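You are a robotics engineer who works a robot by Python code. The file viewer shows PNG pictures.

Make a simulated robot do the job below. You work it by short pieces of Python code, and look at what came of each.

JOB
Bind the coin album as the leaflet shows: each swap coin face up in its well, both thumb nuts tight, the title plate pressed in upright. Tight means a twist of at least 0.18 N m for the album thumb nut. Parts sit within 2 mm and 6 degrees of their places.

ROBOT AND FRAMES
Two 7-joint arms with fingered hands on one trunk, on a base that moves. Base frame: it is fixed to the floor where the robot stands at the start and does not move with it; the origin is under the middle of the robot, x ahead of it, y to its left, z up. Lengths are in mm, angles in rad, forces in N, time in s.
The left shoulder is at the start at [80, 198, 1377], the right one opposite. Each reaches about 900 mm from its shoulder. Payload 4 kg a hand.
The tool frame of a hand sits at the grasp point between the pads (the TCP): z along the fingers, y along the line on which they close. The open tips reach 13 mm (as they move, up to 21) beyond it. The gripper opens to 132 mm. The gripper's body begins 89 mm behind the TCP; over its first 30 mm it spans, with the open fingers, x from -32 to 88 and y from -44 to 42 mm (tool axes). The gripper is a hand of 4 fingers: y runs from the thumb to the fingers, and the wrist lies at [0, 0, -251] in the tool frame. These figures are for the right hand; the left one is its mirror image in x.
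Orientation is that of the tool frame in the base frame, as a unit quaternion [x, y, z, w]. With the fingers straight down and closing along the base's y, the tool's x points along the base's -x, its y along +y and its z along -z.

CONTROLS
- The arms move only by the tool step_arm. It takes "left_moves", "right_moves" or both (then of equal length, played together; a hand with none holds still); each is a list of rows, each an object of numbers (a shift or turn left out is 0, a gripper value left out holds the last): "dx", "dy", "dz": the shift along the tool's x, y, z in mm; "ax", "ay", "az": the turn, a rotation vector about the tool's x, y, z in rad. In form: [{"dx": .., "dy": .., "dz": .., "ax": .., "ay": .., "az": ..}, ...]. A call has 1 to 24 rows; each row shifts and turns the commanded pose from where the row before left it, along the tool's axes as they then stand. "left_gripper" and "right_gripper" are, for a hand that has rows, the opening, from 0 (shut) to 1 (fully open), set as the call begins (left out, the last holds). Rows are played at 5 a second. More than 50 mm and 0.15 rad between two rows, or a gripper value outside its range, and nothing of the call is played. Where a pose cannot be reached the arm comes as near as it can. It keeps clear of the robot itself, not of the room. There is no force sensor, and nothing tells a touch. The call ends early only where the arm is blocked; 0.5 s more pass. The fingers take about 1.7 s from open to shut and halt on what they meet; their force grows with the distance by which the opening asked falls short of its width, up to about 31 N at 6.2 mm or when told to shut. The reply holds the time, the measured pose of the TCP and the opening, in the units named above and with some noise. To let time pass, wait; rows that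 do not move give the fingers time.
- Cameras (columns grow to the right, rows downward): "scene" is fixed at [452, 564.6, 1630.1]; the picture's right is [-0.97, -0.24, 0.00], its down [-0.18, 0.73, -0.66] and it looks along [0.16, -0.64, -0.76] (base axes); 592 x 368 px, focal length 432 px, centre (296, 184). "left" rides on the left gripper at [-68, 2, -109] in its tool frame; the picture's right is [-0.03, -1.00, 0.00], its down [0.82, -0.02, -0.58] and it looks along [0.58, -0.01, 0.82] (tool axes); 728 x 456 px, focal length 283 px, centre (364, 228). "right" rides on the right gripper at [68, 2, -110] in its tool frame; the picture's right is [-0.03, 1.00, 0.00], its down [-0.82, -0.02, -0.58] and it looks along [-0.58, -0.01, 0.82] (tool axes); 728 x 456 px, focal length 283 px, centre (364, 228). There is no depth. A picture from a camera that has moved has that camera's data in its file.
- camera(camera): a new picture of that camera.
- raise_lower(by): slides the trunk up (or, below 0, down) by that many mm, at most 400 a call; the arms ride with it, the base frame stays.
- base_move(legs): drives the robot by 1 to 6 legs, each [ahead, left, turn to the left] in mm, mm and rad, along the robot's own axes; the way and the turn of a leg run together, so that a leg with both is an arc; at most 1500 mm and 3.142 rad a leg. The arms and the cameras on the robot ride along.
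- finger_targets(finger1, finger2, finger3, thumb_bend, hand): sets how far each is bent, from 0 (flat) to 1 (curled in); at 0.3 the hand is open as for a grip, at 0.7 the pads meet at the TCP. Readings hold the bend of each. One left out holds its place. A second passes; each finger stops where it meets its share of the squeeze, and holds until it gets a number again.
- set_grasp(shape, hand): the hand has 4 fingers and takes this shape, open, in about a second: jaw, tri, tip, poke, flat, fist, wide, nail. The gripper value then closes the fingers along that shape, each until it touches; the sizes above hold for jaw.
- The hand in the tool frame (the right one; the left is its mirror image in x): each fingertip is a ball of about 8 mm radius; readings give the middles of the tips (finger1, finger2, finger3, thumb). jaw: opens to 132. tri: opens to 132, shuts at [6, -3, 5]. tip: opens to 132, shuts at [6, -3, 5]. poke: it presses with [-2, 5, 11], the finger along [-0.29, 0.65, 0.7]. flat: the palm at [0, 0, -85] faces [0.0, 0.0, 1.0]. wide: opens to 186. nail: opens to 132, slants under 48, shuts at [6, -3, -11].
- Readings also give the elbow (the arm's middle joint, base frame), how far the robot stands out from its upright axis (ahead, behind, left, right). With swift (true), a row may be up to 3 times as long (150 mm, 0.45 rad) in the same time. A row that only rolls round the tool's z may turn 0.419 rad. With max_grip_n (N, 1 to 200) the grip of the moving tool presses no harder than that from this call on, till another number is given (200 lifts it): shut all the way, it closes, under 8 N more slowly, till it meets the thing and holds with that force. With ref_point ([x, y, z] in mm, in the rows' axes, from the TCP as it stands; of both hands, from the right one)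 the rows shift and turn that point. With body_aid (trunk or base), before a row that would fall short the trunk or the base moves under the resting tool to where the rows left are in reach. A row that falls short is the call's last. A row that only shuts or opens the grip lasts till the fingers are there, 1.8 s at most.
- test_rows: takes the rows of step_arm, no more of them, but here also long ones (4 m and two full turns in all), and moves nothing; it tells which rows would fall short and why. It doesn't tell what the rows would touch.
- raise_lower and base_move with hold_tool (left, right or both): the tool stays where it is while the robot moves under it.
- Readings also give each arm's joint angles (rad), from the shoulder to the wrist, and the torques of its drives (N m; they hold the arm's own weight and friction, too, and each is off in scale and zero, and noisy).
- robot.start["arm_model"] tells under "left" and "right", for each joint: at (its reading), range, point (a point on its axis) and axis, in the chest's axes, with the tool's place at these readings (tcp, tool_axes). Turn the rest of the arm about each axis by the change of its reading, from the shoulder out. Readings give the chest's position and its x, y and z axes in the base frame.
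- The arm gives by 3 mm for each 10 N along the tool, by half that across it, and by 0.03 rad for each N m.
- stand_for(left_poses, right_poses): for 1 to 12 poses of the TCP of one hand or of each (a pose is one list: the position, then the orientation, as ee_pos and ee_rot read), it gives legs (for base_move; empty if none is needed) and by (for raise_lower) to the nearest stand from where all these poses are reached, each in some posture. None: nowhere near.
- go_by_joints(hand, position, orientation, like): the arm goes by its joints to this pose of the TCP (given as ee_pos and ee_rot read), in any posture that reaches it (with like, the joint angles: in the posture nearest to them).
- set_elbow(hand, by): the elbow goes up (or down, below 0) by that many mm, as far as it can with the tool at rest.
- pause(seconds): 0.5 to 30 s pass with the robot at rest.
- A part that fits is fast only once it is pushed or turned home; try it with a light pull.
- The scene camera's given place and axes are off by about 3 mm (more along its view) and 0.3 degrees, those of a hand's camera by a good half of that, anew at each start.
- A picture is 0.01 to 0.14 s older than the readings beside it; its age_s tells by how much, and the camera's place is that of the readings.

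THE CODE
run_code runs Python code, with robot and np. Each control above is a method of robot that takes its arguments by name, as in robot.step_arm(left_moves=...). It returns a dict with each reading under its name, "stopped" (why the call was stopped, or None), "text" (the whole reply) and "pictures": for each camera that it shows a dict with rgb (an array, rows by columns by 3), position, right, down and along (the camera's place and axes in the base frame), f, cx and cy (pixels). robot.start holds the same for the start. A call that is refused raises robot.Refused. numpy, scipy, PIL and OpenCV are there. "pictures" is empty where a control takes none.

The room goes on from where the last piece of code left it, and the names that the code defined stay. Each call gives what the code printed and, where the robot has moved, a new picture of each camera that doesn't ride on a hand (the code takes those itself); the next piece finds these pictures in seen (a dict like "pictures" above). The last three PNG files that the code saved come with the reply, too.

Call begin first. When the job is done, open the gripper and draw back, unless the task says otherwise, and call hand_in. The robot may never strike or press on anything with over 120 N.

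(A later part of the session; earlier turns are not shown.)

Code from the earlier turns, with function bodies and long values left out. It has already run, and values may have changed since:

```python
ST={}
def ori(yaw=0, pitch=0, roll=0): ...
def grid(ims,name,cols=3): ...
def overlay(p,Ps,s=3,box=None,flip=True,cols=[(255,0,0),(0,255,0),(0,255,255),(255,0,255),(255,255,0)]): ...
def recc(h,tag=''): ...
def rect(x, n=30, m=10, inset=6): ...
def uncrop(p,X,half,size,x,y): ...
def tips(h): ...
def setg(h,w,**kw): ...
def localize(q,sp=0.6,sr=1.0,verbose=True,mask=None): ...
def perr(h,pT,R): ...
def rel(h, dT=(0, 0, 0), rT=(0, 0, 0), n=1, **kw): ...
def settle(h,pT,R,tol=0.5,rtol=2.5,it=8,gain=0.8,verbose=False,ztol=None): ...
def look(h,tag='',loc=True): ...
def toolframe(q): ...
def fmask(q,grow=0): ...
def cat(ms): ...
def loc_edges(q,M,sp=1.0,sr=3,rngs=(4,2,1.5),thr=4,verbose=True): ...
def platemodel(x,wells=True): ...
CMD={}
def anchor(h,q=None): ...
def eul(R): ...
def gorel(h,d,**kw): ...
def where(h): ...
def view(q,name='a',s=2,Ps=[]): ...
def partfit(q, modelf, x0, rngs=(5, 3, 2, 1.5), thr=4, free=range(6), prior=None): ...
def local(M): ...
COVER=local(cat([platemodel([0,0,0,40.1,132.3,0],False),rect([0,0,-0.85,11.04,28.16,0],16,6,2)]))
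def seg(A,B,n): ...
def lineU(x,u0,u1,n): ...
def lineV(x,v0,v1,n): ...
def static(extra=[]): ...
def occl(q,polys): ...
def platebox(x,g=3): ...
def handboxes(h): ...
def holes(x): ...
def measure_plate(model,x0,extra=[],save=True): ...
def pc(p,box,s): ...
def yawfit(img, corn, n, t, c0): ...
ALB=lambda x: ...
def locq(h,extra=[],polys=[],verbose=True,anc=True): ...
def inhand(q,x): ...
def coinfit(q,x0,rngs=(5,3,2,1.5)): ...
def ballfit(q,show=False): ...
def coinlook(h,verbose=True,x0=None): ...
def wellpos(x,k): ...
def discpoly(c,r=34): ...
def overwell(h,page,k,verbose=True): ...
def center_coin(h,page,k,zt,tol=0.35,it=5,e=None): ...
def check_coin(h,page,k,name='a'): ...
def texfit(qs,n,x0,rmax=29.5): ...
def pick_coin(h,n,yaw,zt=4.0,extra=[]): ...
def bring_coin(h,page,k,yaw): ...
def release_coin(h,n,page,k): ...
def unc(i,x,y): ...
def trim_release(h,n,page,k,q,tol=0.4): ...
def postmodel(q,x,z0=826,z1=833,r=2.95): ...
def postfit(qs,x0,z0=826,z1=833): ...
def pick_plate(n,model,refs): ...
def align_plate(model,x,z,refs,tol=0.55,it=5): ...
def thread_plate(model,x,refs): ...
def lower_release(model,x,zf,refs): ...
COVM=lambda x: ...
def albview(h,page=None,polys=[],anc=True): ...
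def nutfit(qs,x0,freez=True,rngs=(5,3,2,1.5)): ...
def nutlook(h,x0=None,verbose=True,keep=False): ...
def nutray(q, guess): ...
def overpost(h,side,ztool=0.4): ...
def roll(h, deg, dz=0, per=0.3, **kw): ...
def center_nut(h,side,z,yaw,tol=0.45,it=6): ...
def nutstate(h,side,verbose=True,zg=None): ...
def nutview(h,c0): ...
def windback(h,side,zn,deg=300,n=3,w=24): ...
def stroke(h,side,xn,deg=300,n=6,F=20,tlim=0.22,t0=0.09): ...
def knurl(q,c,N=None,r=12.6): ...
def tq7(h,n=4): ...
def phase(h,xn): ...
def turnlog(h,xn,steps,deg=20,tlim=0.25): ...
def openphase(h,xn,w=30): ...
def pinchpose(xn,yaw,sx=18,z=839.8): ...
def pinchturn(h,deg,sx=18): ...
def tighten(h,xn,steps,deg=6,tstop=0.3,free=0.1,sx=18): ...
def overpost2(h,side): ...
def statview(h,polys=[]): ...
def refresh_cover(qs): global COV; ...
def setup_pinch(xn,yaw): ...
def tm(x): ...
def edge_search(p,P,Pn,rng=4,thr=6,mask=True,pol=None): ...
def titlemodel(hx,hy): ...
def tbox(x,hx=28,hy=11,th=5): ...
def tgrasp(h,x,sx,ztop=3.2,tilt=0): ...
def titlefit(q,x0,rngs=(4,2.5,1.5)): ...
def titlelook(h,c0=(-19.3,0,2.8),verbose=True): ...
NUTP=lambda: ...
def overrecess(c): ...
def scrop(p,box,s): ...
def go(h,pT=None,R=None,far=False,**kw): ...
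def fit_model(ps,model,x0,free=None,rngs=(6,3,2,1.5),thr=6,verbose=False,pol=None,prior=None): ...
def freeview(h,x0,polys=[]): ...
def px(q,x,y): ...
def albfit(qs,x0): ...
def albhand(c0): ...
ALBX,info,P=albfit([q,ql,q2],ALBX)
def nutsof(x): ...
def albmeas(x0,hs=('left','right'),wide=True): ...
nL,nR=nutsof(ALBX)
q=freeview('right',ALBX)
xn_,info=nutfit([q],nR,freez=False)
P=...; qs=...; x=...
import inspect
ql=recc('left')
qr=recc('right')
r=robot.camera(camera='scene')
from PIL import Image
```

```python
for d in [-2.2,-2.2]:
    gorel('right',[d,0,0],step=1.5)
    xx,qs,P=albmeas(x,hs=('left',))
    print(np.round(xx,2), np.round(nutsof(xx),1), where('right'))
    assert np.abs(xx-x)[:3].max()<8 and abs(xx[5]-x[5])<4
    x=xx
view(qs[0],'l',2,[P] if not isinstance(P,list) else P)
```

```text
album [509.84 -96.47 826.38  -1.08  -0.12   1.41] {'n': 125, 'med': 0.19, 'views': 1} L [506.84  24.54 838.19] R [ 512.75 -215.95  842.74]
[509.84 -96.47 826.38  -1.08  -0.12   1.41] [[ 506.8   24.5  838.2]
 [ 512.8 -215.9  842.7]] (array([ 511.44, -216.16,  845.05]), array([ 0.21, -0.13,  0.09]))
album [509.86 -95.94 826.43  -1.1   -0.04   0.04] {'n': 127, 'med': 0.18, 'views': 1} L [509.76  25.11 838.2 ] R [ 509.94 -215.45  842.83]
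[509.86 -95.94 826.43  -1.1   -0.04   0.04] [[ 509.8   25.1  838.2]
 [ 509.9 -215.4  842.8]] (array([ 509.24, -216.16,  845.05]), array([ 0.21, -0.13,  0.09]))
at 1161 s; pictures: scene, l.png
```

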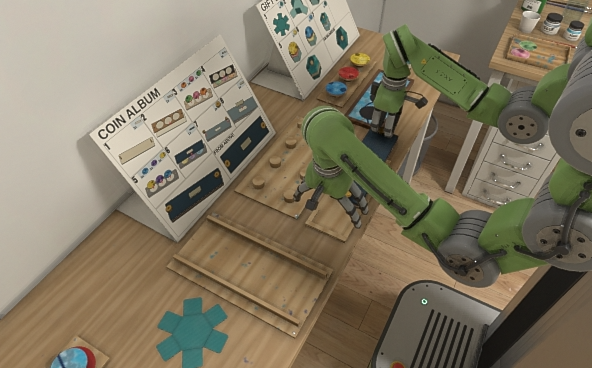

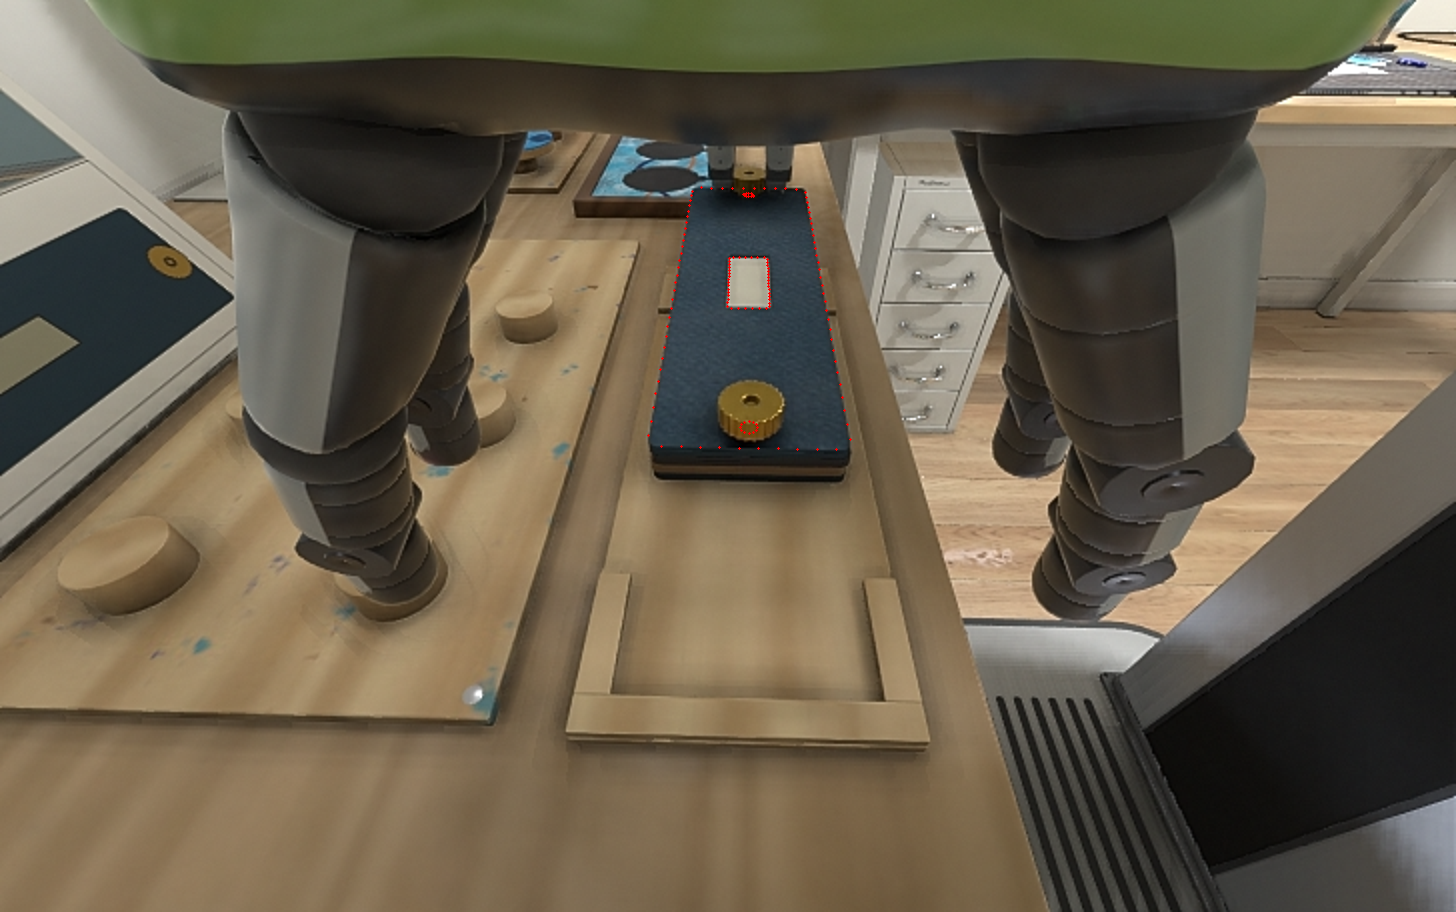

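```python
setg('right',26,max_grip_n=20)
gorel('right',[0,0,40],step=8)
go('right',[510,-230,905],ori(90),step=20,grip=132)
xx,qs,P=albmeas(x)
print(np.round(xx,2)); 
view(qs[1],'r',2,[P] if not isinstance(P,list) else P)
print(where('right'),where('left'))
```

```text
album [509.88 -95.6  826.95  -1.25  -0.16  -0.01] {'n': 242, 'med': 0.22, 'views': 2} L [509.87  25.48 838.41] R [ 509.81 -215.06  843.67]
[509.88 -95.6  826.95  -1.25  -0.16  -0.01]
(array([ 510.89, -227.91,  903.56]), array([90.1 , -0.34,  0.11])) (array([514.55, 109.18, 879.34]), array([ 90.16,   0.1 , -10.18]))
at 1167 s; pictures: scene, r.png
```

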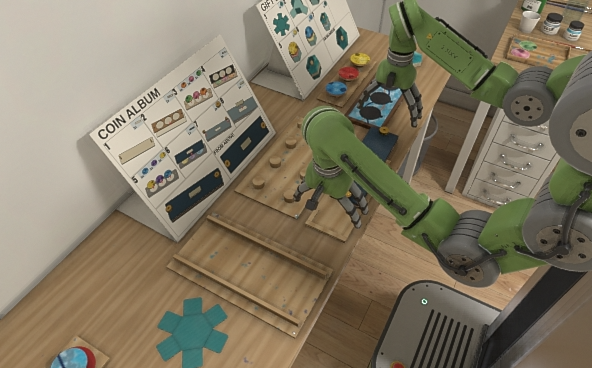

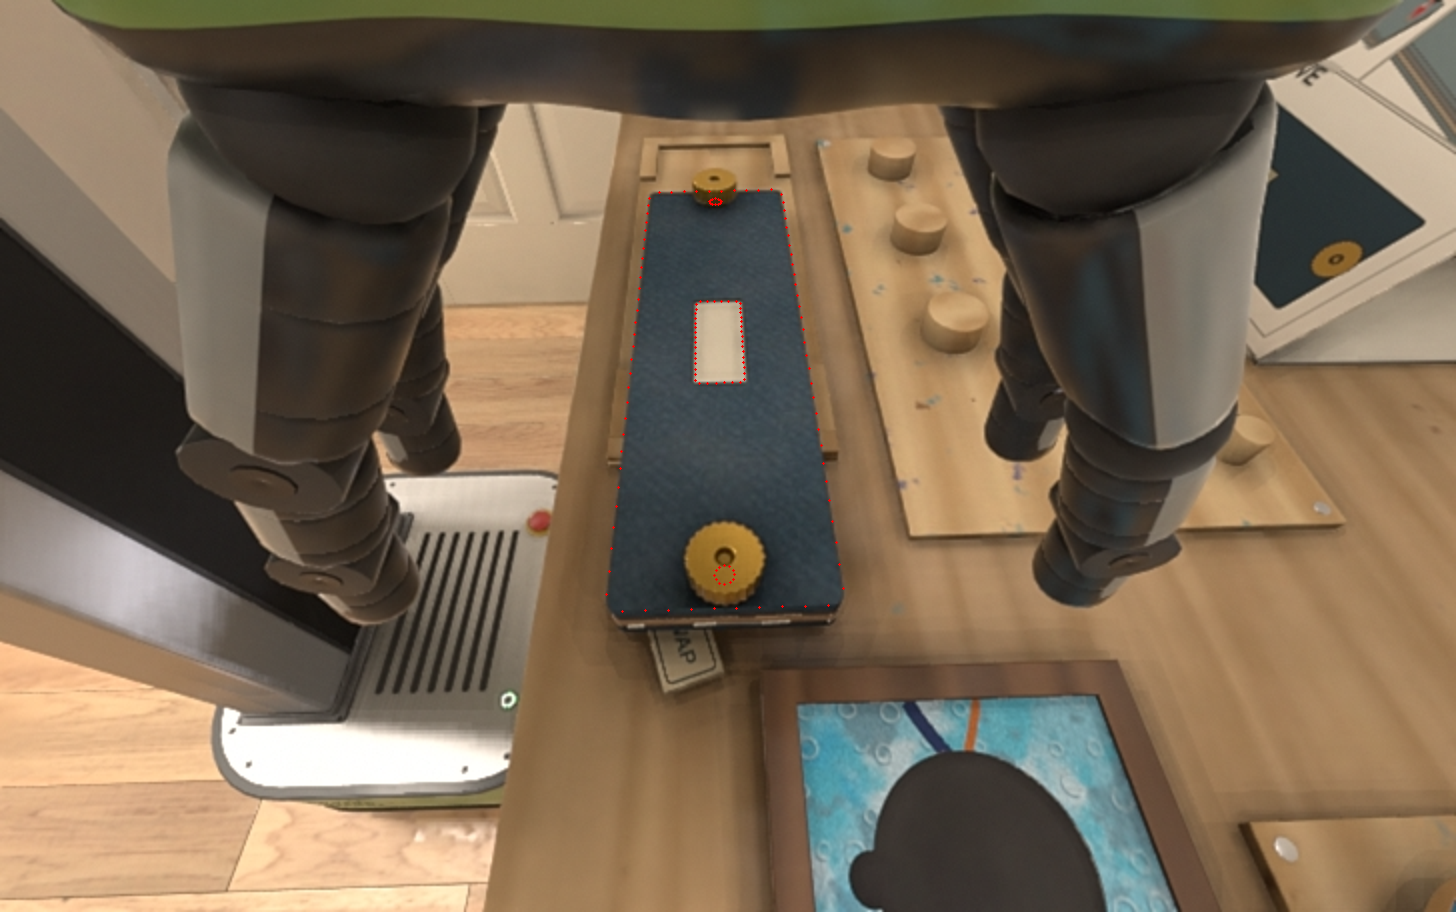

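```python
x=xx
nL=np.array(nutsof(x))[0]; print(nL)
go('left',[nL[0],nL[1],872],ori(90),step=20,grip=26)
xx,qs,P=albmeas(x)
print(np.round(xx,2)); 
view(qs[0],'l',2,[P] if not isinstance(P,list) else P)
print(where('right'),where('left'))
```

```text
[509.87  25.48 838.41]
album [509.81 -95.29 826.64  -1.38  -0.15  -0.04] {'n': 208, 'med': 0.19, 'views': 2} L [509.87  25.82 837.84] R [ 509.68 -214.71  843.61]
[509.81 -95.29 826.64  -1.38  -0.15  -0.04]
(array([ 510.73, -228.84,  903.99]), array([90.11, -0.25,  0.07])) (array([508.93,  25.7 , 872.29]), array([90.26, -0.16,  0.04]))
at 1170 s; pictures: scene, l.png
```

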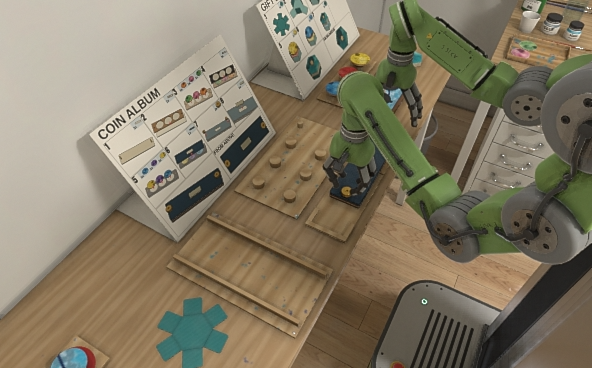

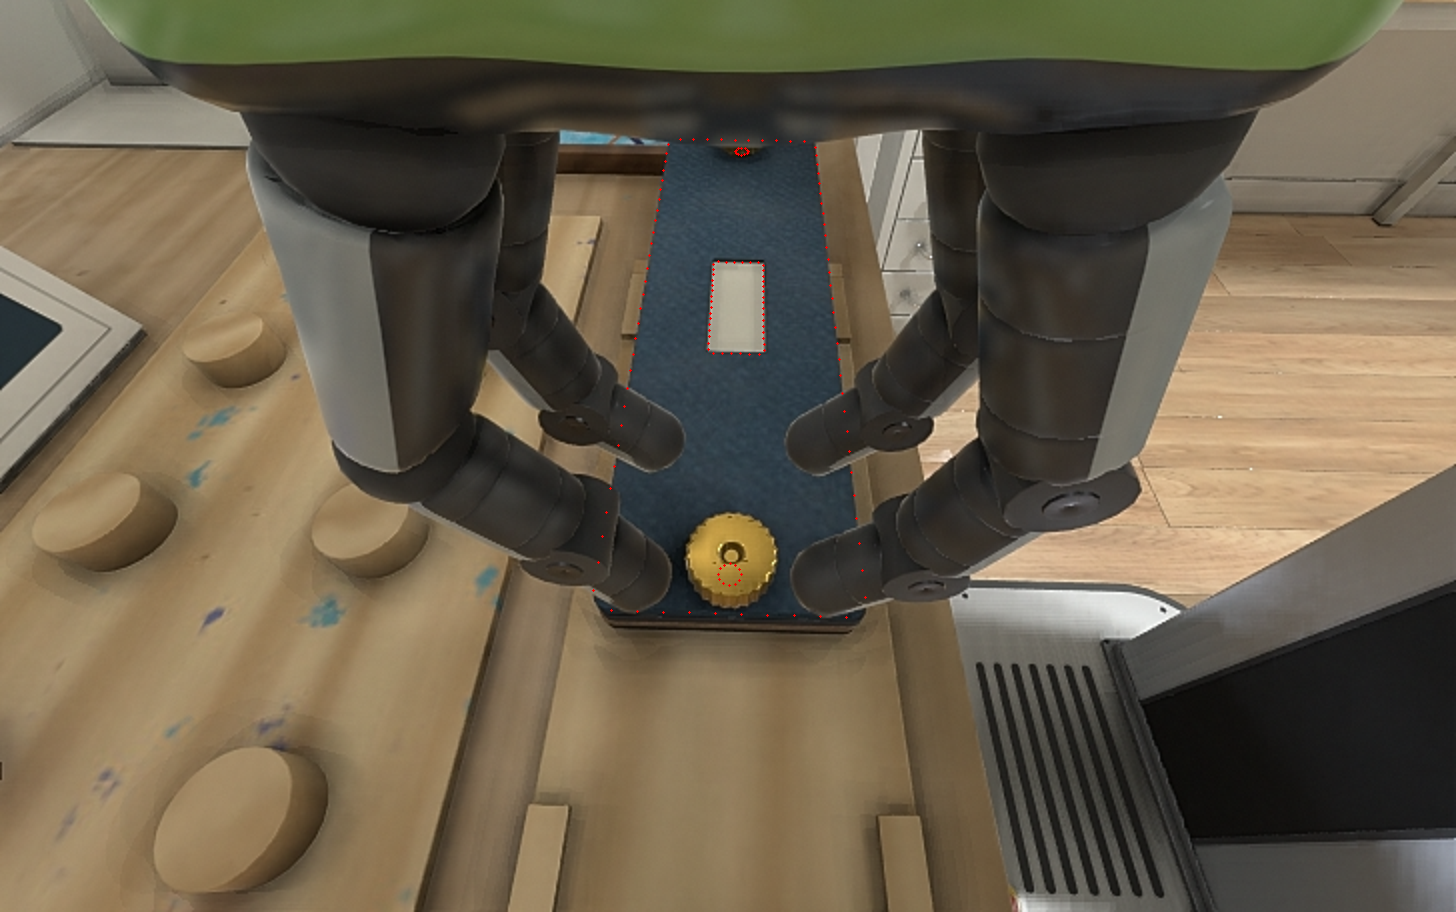

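```python
x=xx
nL=np.array(nutsof(x))[0]
go('left',[509.9,nL[1],840.3],ori(90),step=6)
setg('left',0,max_grip_n=15)
print(tips('left'))
t0=np.array(ST['left_joint_torques']) if 'left_joint_torques' in ST else None
print([k for k in ST.keys()])
xx,qs,P=albmeas(x,hs=('right',))
gorel('left',[0.2,10,0],step=3)
xx,qs,P=albmeas(xx,hs=('right',))
print(where('left'))
view(qs[0],'r',2,[P] if not isinstance(P,list) else P)
view(recc('left'),'l',2)
```

```text
[[-17.8   6.6   5.5]
 [ 18.6   7.3   4.6]
 [ 18.1  -6.4   5.4]
 [-18.4  -5.2   5.4]]
['stopped', 'text', 'clock', 'left_ee_pos', 'left_ee_rot', 'left_gripper_width', 'left_shape', 'left_bend', 'left_fingertips', 'left_joint angles', 'left_joint torques', 'left_elbow', 'right_ee_pos', 'right_ee_rot', 'right_gripper_width', 'right_shape', 'right_bend', 'right_fingertips', 'right_joint angles', 'right_joint torques', 'right_elbow', "left joints allow a turn about the tool's z of", 'trunk travel left (down, up)', 'robot x, y, heading', 'stands out', 'chest position', 'chest axes']
album [509.96 -95.3  826.4   -1.53  -0.52  -0.25] {'n': 117, 'med': 0.17, 'views': 1} L [510.4   25.83 837.27] R [ 509.27 -214.68  843.69]
album [510.88 -92.19 826.26  -1.47  -0.75  -0.41] {'n': 104, 'med': 0.13, 'views': 1} L [511.61  28.93 837.27] R [ 509.8  -211.59  843.42]
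(array([510.1 ,  35.82, 840.3 ]), array([90., -0., -0.]))
at 1176 s; pictures: scene, r.png, l.png
```

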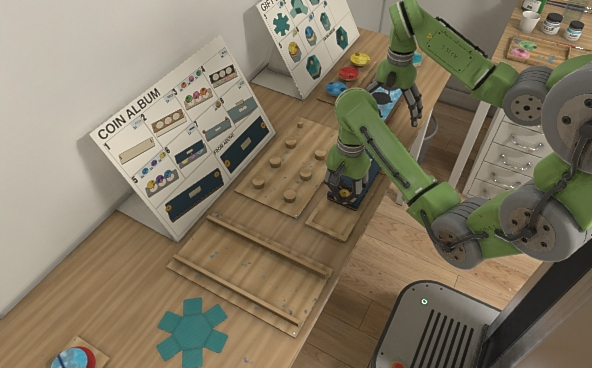

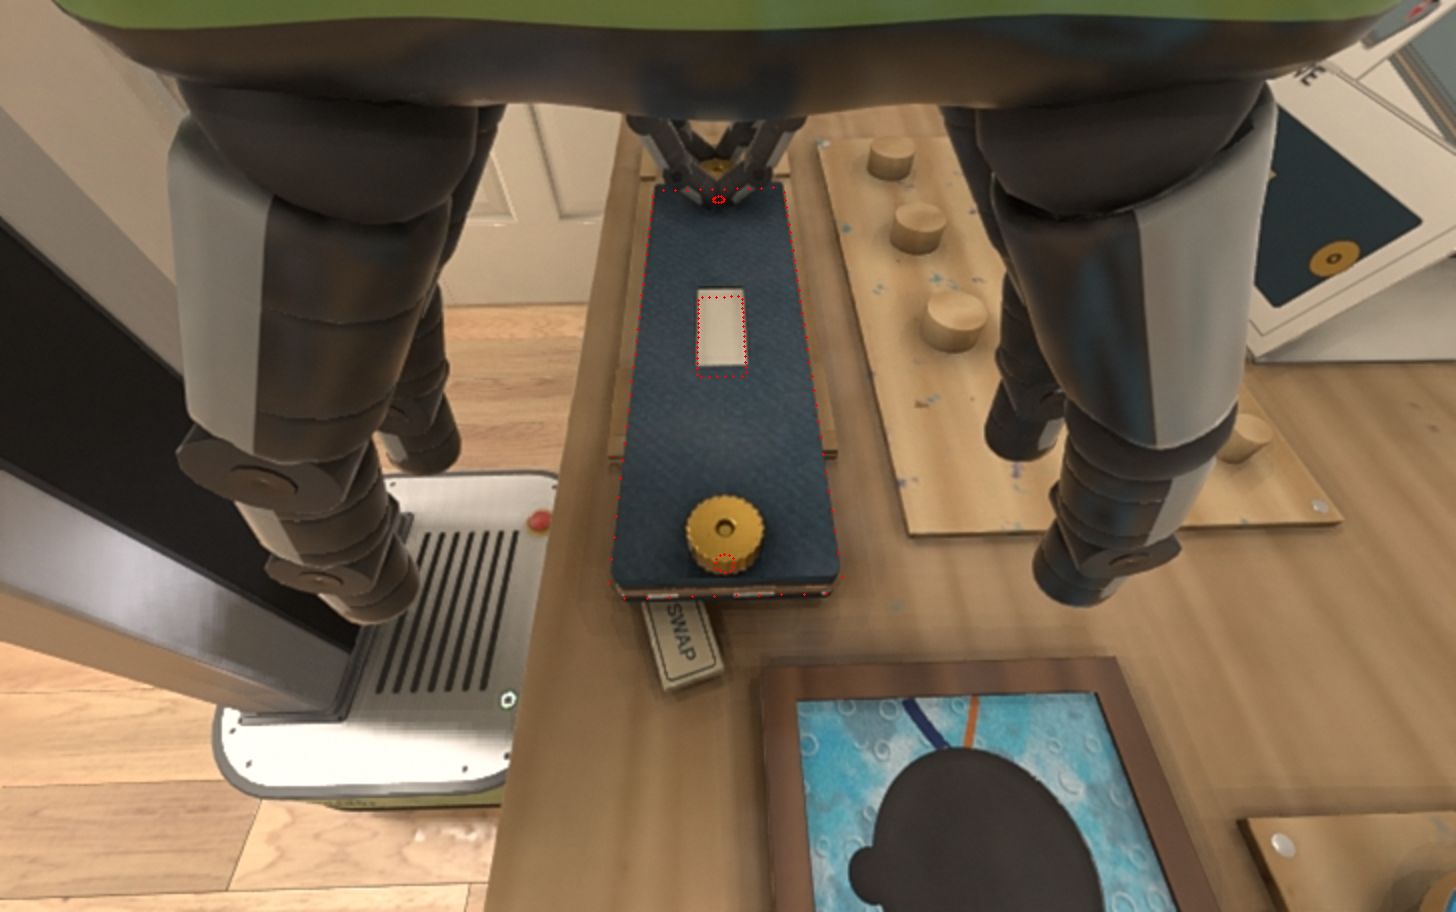

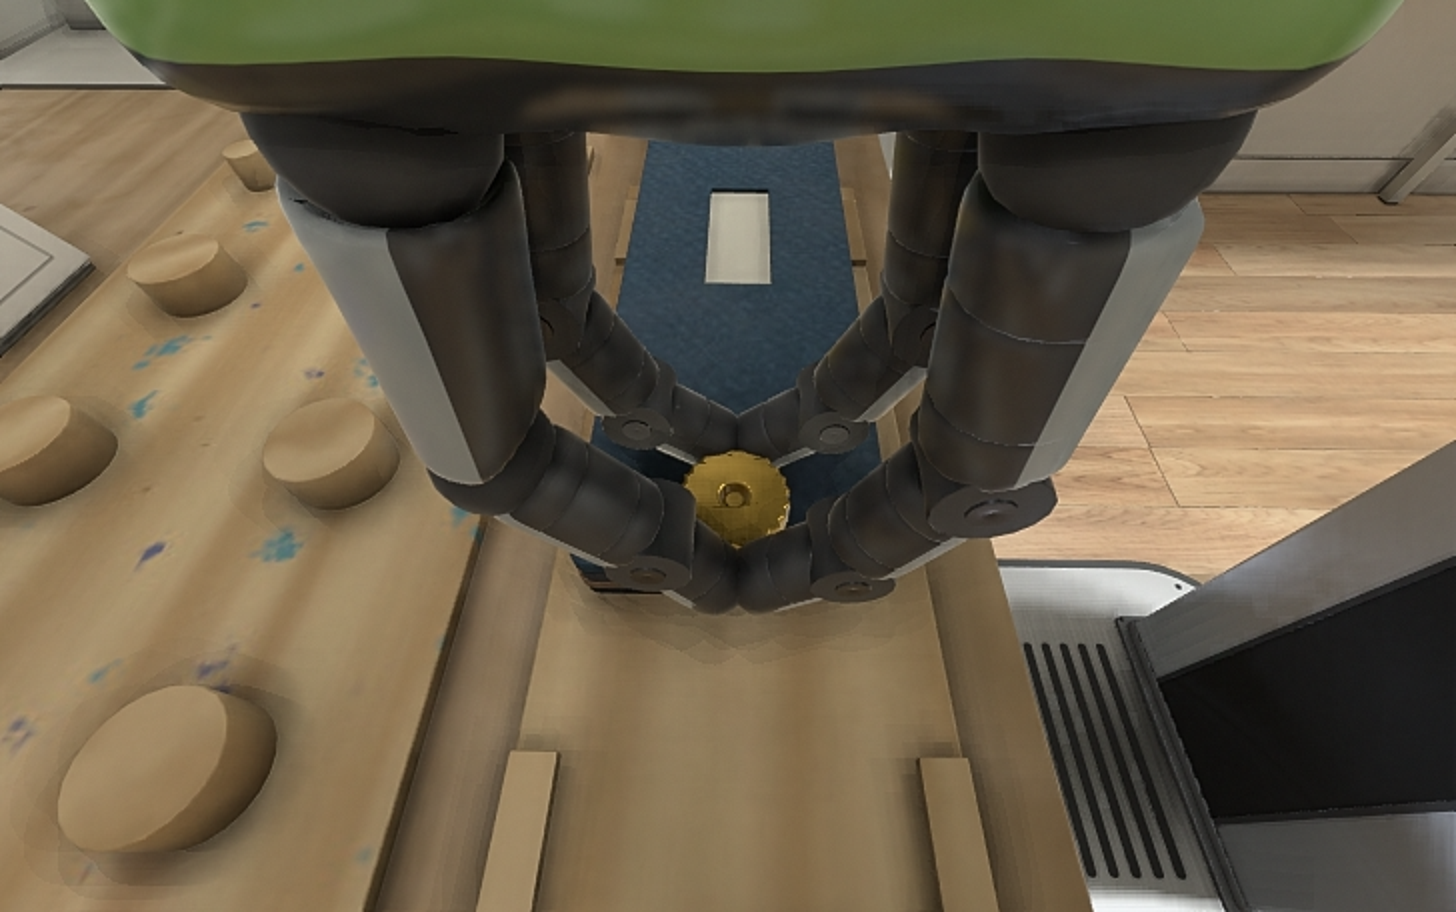

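```python
x0=x.copy(); x0[1]+=10
xx,qs,P=albmeas(x0)
print(where('left'))
assert abs(xx[1]-x0[1])<3 and abs(xx[0]-510)<2.5
x=xx
for k in range(3):
    gorel('left',[0,10,0],step=4)
    x0=x.copy(); x0[1]+=10
    xx,qs,P=albmeas(x0)
    print(where('left'), np.round(ST['left_joint torques'],1))
    assert abs(xx[1]-x0[1])<3 and abs(xx[0]-510)<2.5
    x=xx
view(qs[0],'l',2,[P] if not isinstance(P,list) else P)
view(qs[1],'r',2,[P] if not isinstance(P,list) else P)
```

```text
album [511.05 -85.56 826.31  -1.4   -0.4   -0.41] {'n': 178, 'med': 0.23, 'views': 2} L [511.84  35.55 837.45] R [ 510.08 -204.97  843.34]
(array([511.43,  34.4 , 839.39]), array([89.69,  0.11,  0.25]))
album [511.05 -74.55 826.15  -1.21  -0.4   -0.32] {'n': 183, 'med': 0.24, 'views': 2} L [511.65  46.52 837.7 ] R [ 510.26 -194.02  842.78]
(array([511.29,  45.16, 840.01]), array([89.69,  0.14,  0.3 ])) [-0.1 12.5  7.1  8.8 -0.1 -0.2 -0.1]
album [511.21 -65.05 826.14  -1.21  -0.37  -0.53] {'n': 180, 'med': 0.22, 'views': 2} L [512.27  56.01 837.69] R [ 509.99 -184.52  842.76]
(array([511.95,  54.65, 839.58]), array([89.71,  0.08,  0.29])) [-0.1 11.6  6.6  8.3 -0.3 -0.4 -0.1]
album [511.21 -55.5  826.02  -1.15  -0.58  -0.44] {'n': 178, 'med': 0.24, 'views': 2} L [512.03  65.56 837.7 ] R [ 510.13 -174.98  842.51]
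(array([511.59,  64.27, 839.22]), array([89.71,  0.11,  0.25])) [ 0.1 10.6  6.4  7.8 -0.3 -0.3 -0.1]
at 1183 s; pictures: scene, l.png, r.png
```

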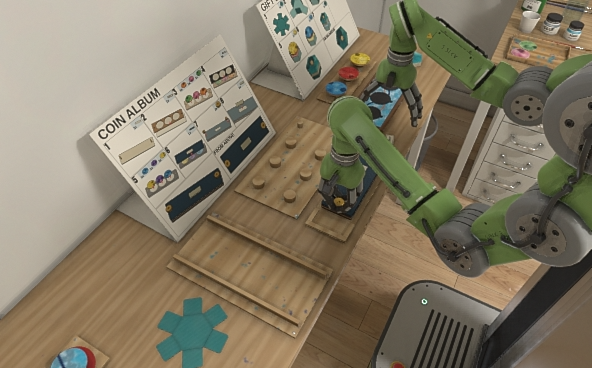

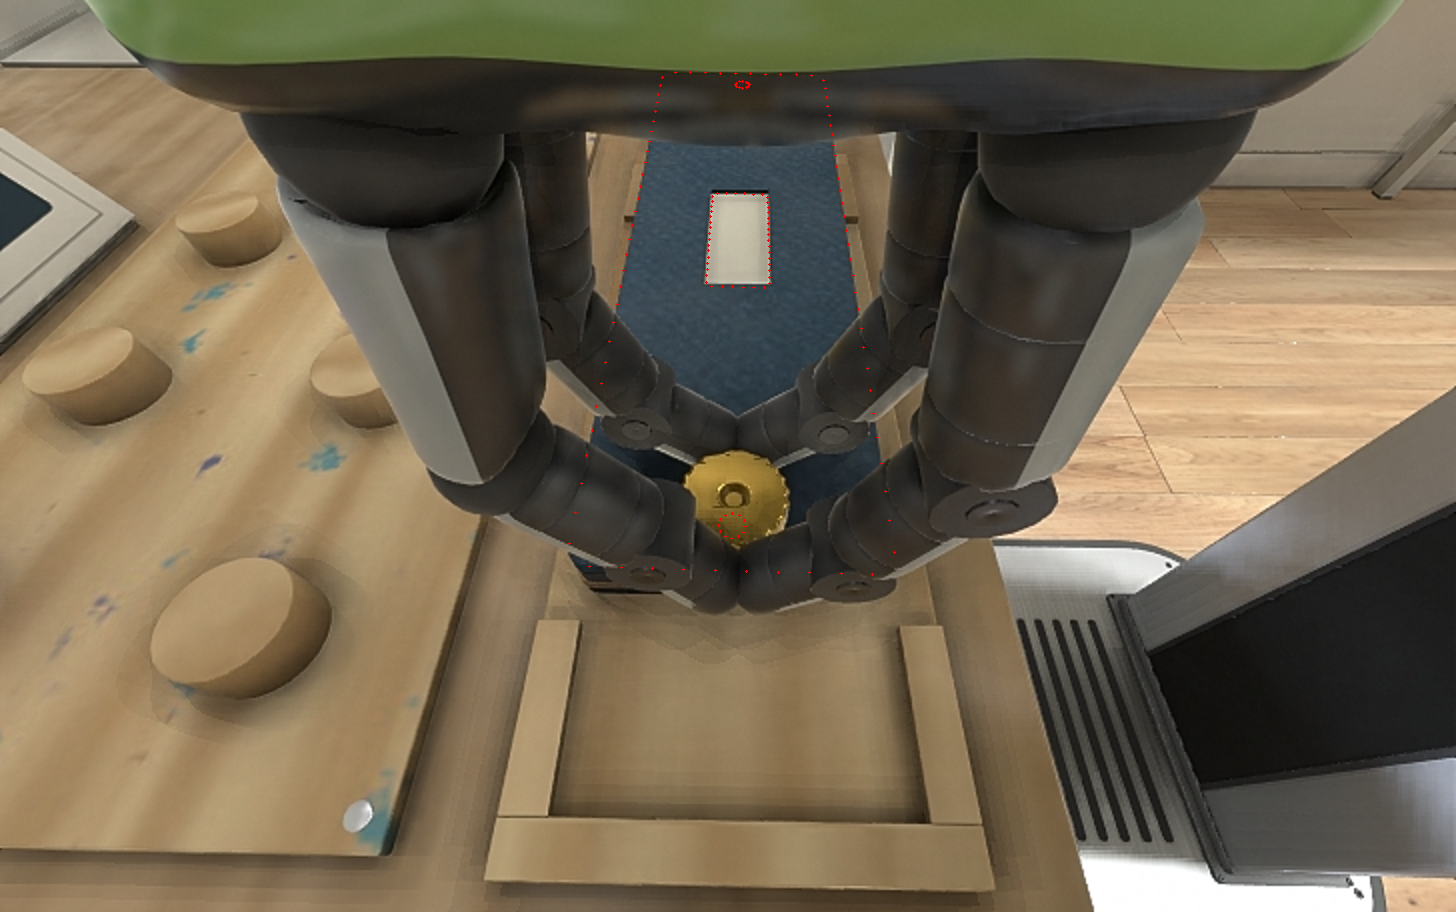

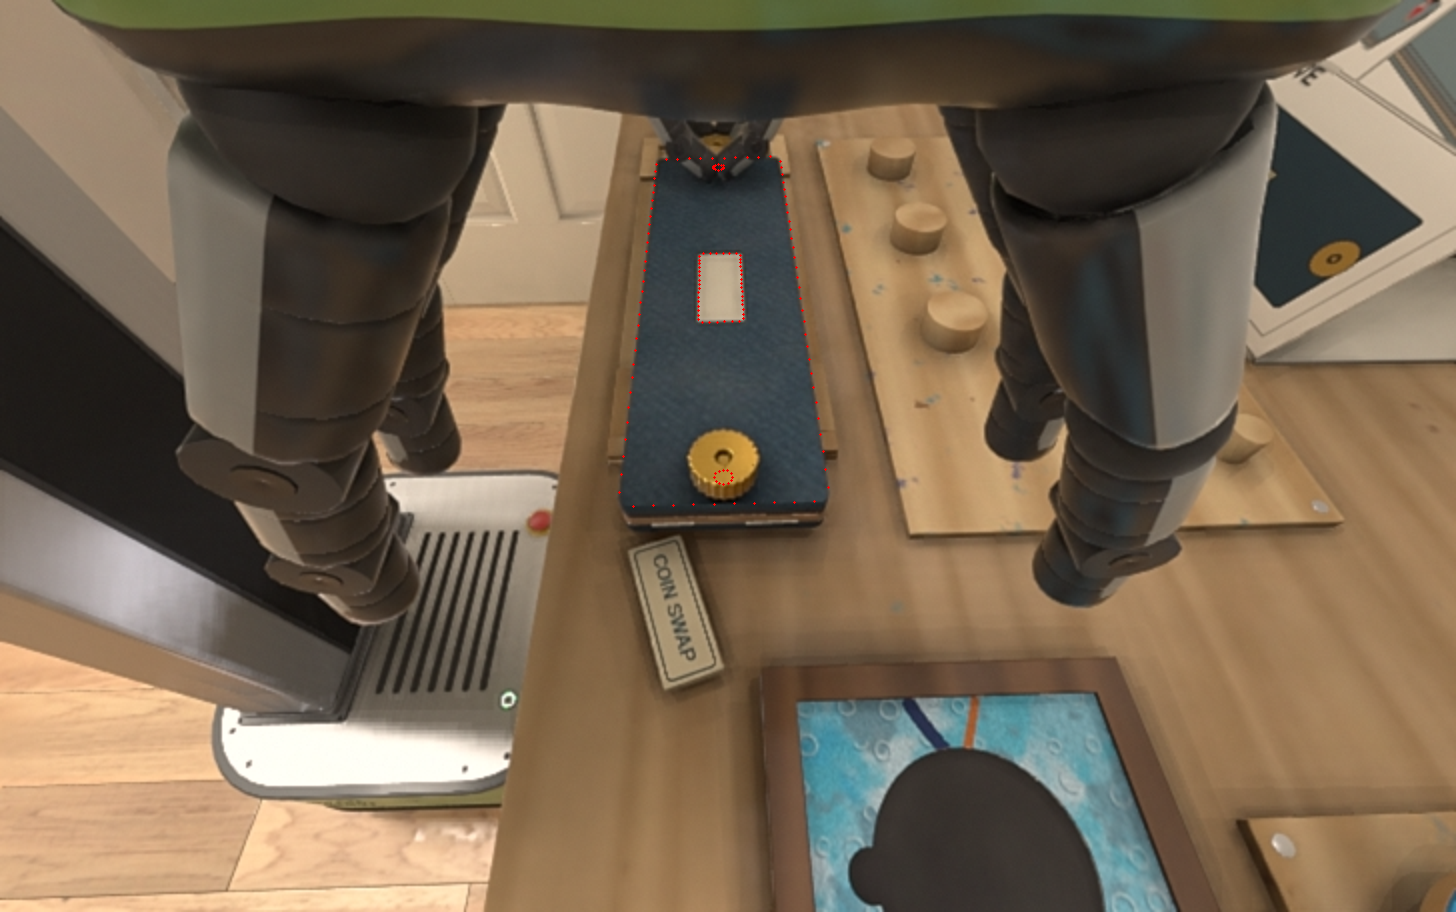

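```python
def tow(d):
    global x,qs,P
    gorel('left',d,step=2)
    x0=x.copy(); x0[1]+=d[1]; x0[0]+=d[0]/2; x0[5]-=np.degrees(d[0]/240)
    xx,qs,P=albmeas(x0)
    print(where('left'), np.round(ST['left_joint torques'],1))
    assert abs(xx[1]-x0[1])<3.5 and abs(xx[0]-510)<2.5
    x=xx
tow([-1.6,3,0])
dl=510.15-np.array(nutsof(x))[0][0]
tow([float(np.clip(dl,-1,1)),3,0])
view(qs[0],'l',2,[P] if not isinstance(P,list) else P)
```

```text
album [510.75 -52.39 825.8   -1.22  -0.69  -0.12] {'n': 176, 'med': 0.2, 'views': 2} L [510.86  68.68 837.32] R [ 510.3  -171.86  842.44]
(array([510.22,  67.14, 839.61]), array([89.72,  0.12,  0.31])) [ 0.1 11.4  6.8  8.5 -0.1 -0.1 -0.1]
album [510.52 -48.44 825.81  -1.18  -0.45   0.22] {'n': 172, 'med': 0.19, 'views': 2} L [509.97  72.62 837.42] R [ 510.85 -167.93  842.38]
(array([509.24,  71.09, 839.56]), array([89.74,  0.09,  0.33])) [ 0.  12.   7.2  8.8 -0.2 -0.4 -0.1]
at 1187 s; pictures: scene, l.png
```

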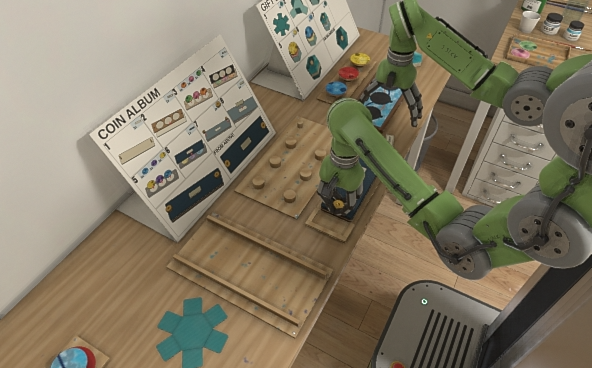

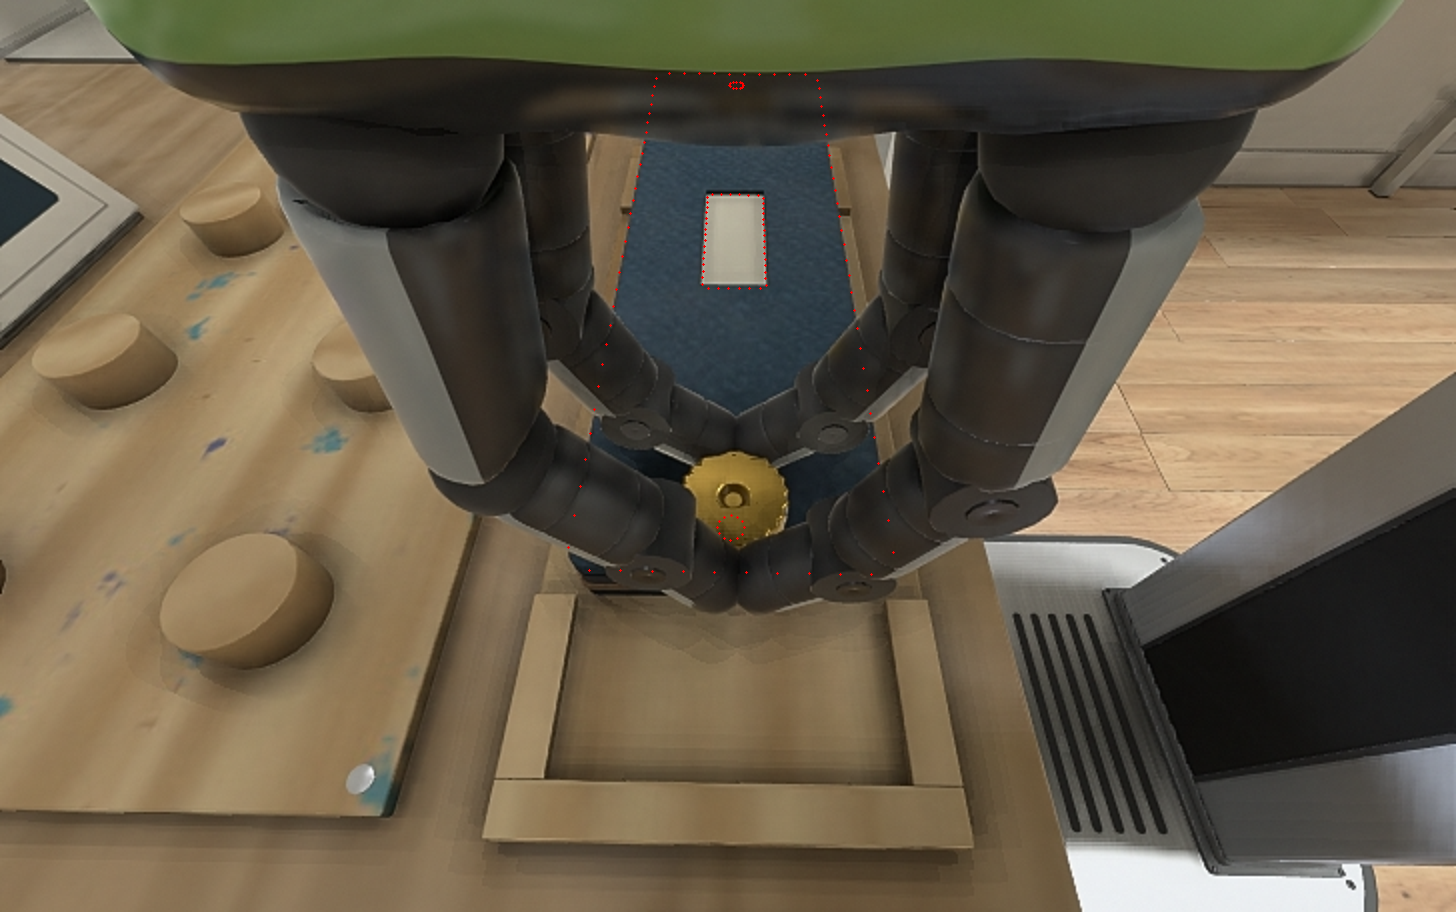

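```python
for k in range(3):
    dl=510.15-np.array(nutsof(x))[0][0]
    tow([float(np.clip(dl*0.6,-0.6,0.6)),3,0])
view(qs[0],'l',2,[P] if not isinstance(P,list) else P)
```

```text
album [510.49 -46.84 825.96  -1.22  -0.39   0.26] {'n': 174, 'med': 0.25, 'views': 2} L [509.86  74.23 837.47] R [ 510.92 -166.31  842.61]
(array([508.99,  72.94, 839.41]), array([89.75,  0.12,  0.25])) [-0.1  9.8  6.3  7.3 -0.3 -0.1 -0.1]
album [510.47 -42.7  825.69  -1.08  -0.35   0.2 ] {'n': 170, 'med': 0.22, 'views': 2} L [509.99  78.34 837.52] R [ 510.78 -162.22  842.05]
(array([509.11,  76.85, 839.56]), array([89.69,  0.1 ,  0.3 ])) [-0.3 11.8  7.4  8.7 -0.1 -0.3 -0.2]
album [510.43 -40.05 825.66  -1.08  -0.34   0.26] {'n': 173, 'med': 0.2, 'views': 2} L [509.82  80.99 837.48] R [ 510.87 -159.56  842.01]
(array([509.01,  79.69, 839.34]), array([89.67,  0.16,  0.36])) [-0.2 10.2  6.7  7.5 -0.3 -0.1 -0. ]
at 1192 s; pictures: scene, l.png
```

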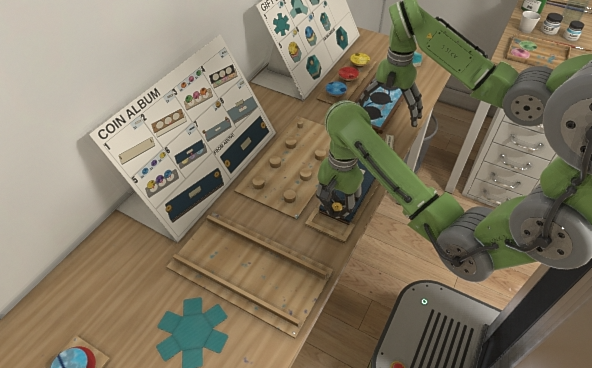

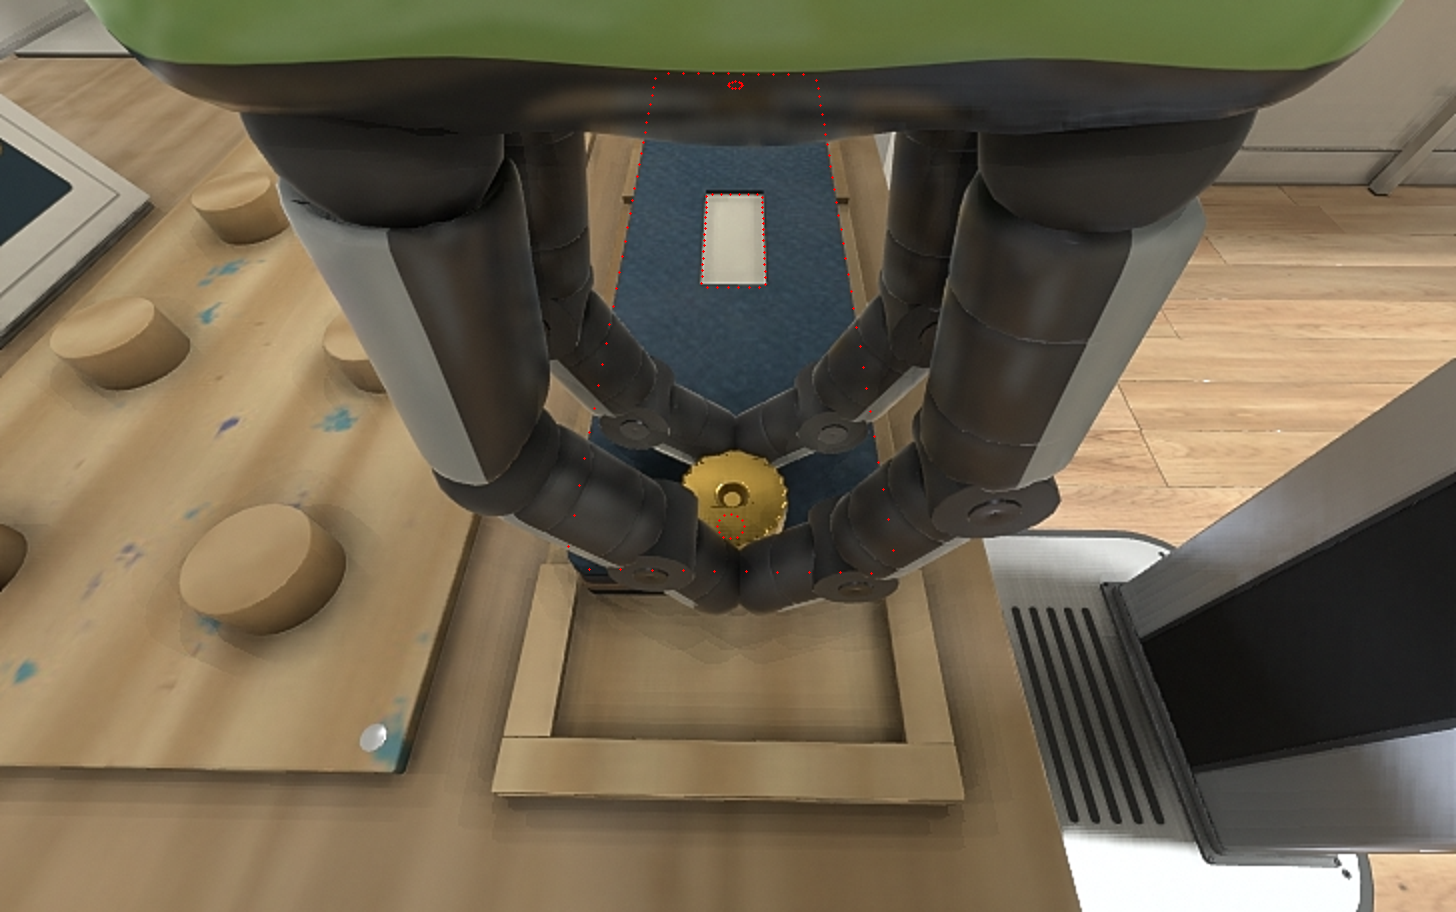

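```python
for k in range(3):
    dl=510.15-np.array(nutsof(x))[0][0]
    tow([float(np.clip(dl*0.6,-0.6,0.6)),10,0])
view(qs[0],'l',2,[P] if not isinstance(P,list) else P)
view(qs[1],'r',2,[P] if not isinstance(P,list) else P)
```

```text
album [510.49 -29.99 825.61  -0.93  -0.35   0.18] {'n': 170, 'med': 0.24, 'views': 2} L [510.02  91.02 837.75] R [ 510.77 -149.54  841.64]
(array([509.18,  89.6 , 839.38]), array([89.66,  0.15,  0.3 ])) [ 0.3 10.5  6.8  7.7 -0.3 -0.3 -0.1]
album [510.47 -19.19 825.68  -0.76  -0.12   0.16] {'n': 165, 'med': 0.22, 'views': 2} L [510.1  101.79 838.17] R [ 510.78 -138.79  841.36]
(array([509.22, 100.42, 839.44]), array([89.65,  0.13,  0.3 ])) [ 0.3 11.   7.3  7.7 -0.4 -0.3 -0.1]
album [510.63  -8.84 825.76  -0.71  -0.07   0.08] {'n': 171, 'med': 0.27, 'views': 2} L [510.44 112.12 838.37] R [ 510.79 -128.46  841.34]
(array([509.52, 110.73, 839.74]), array([89.66,  0.13,  0.34])) [ 0.1 10.8  7.3  8.4 -0.2 -0.2 -0. ]
at 1199 s; pictures: scene, l.png, r.png
```

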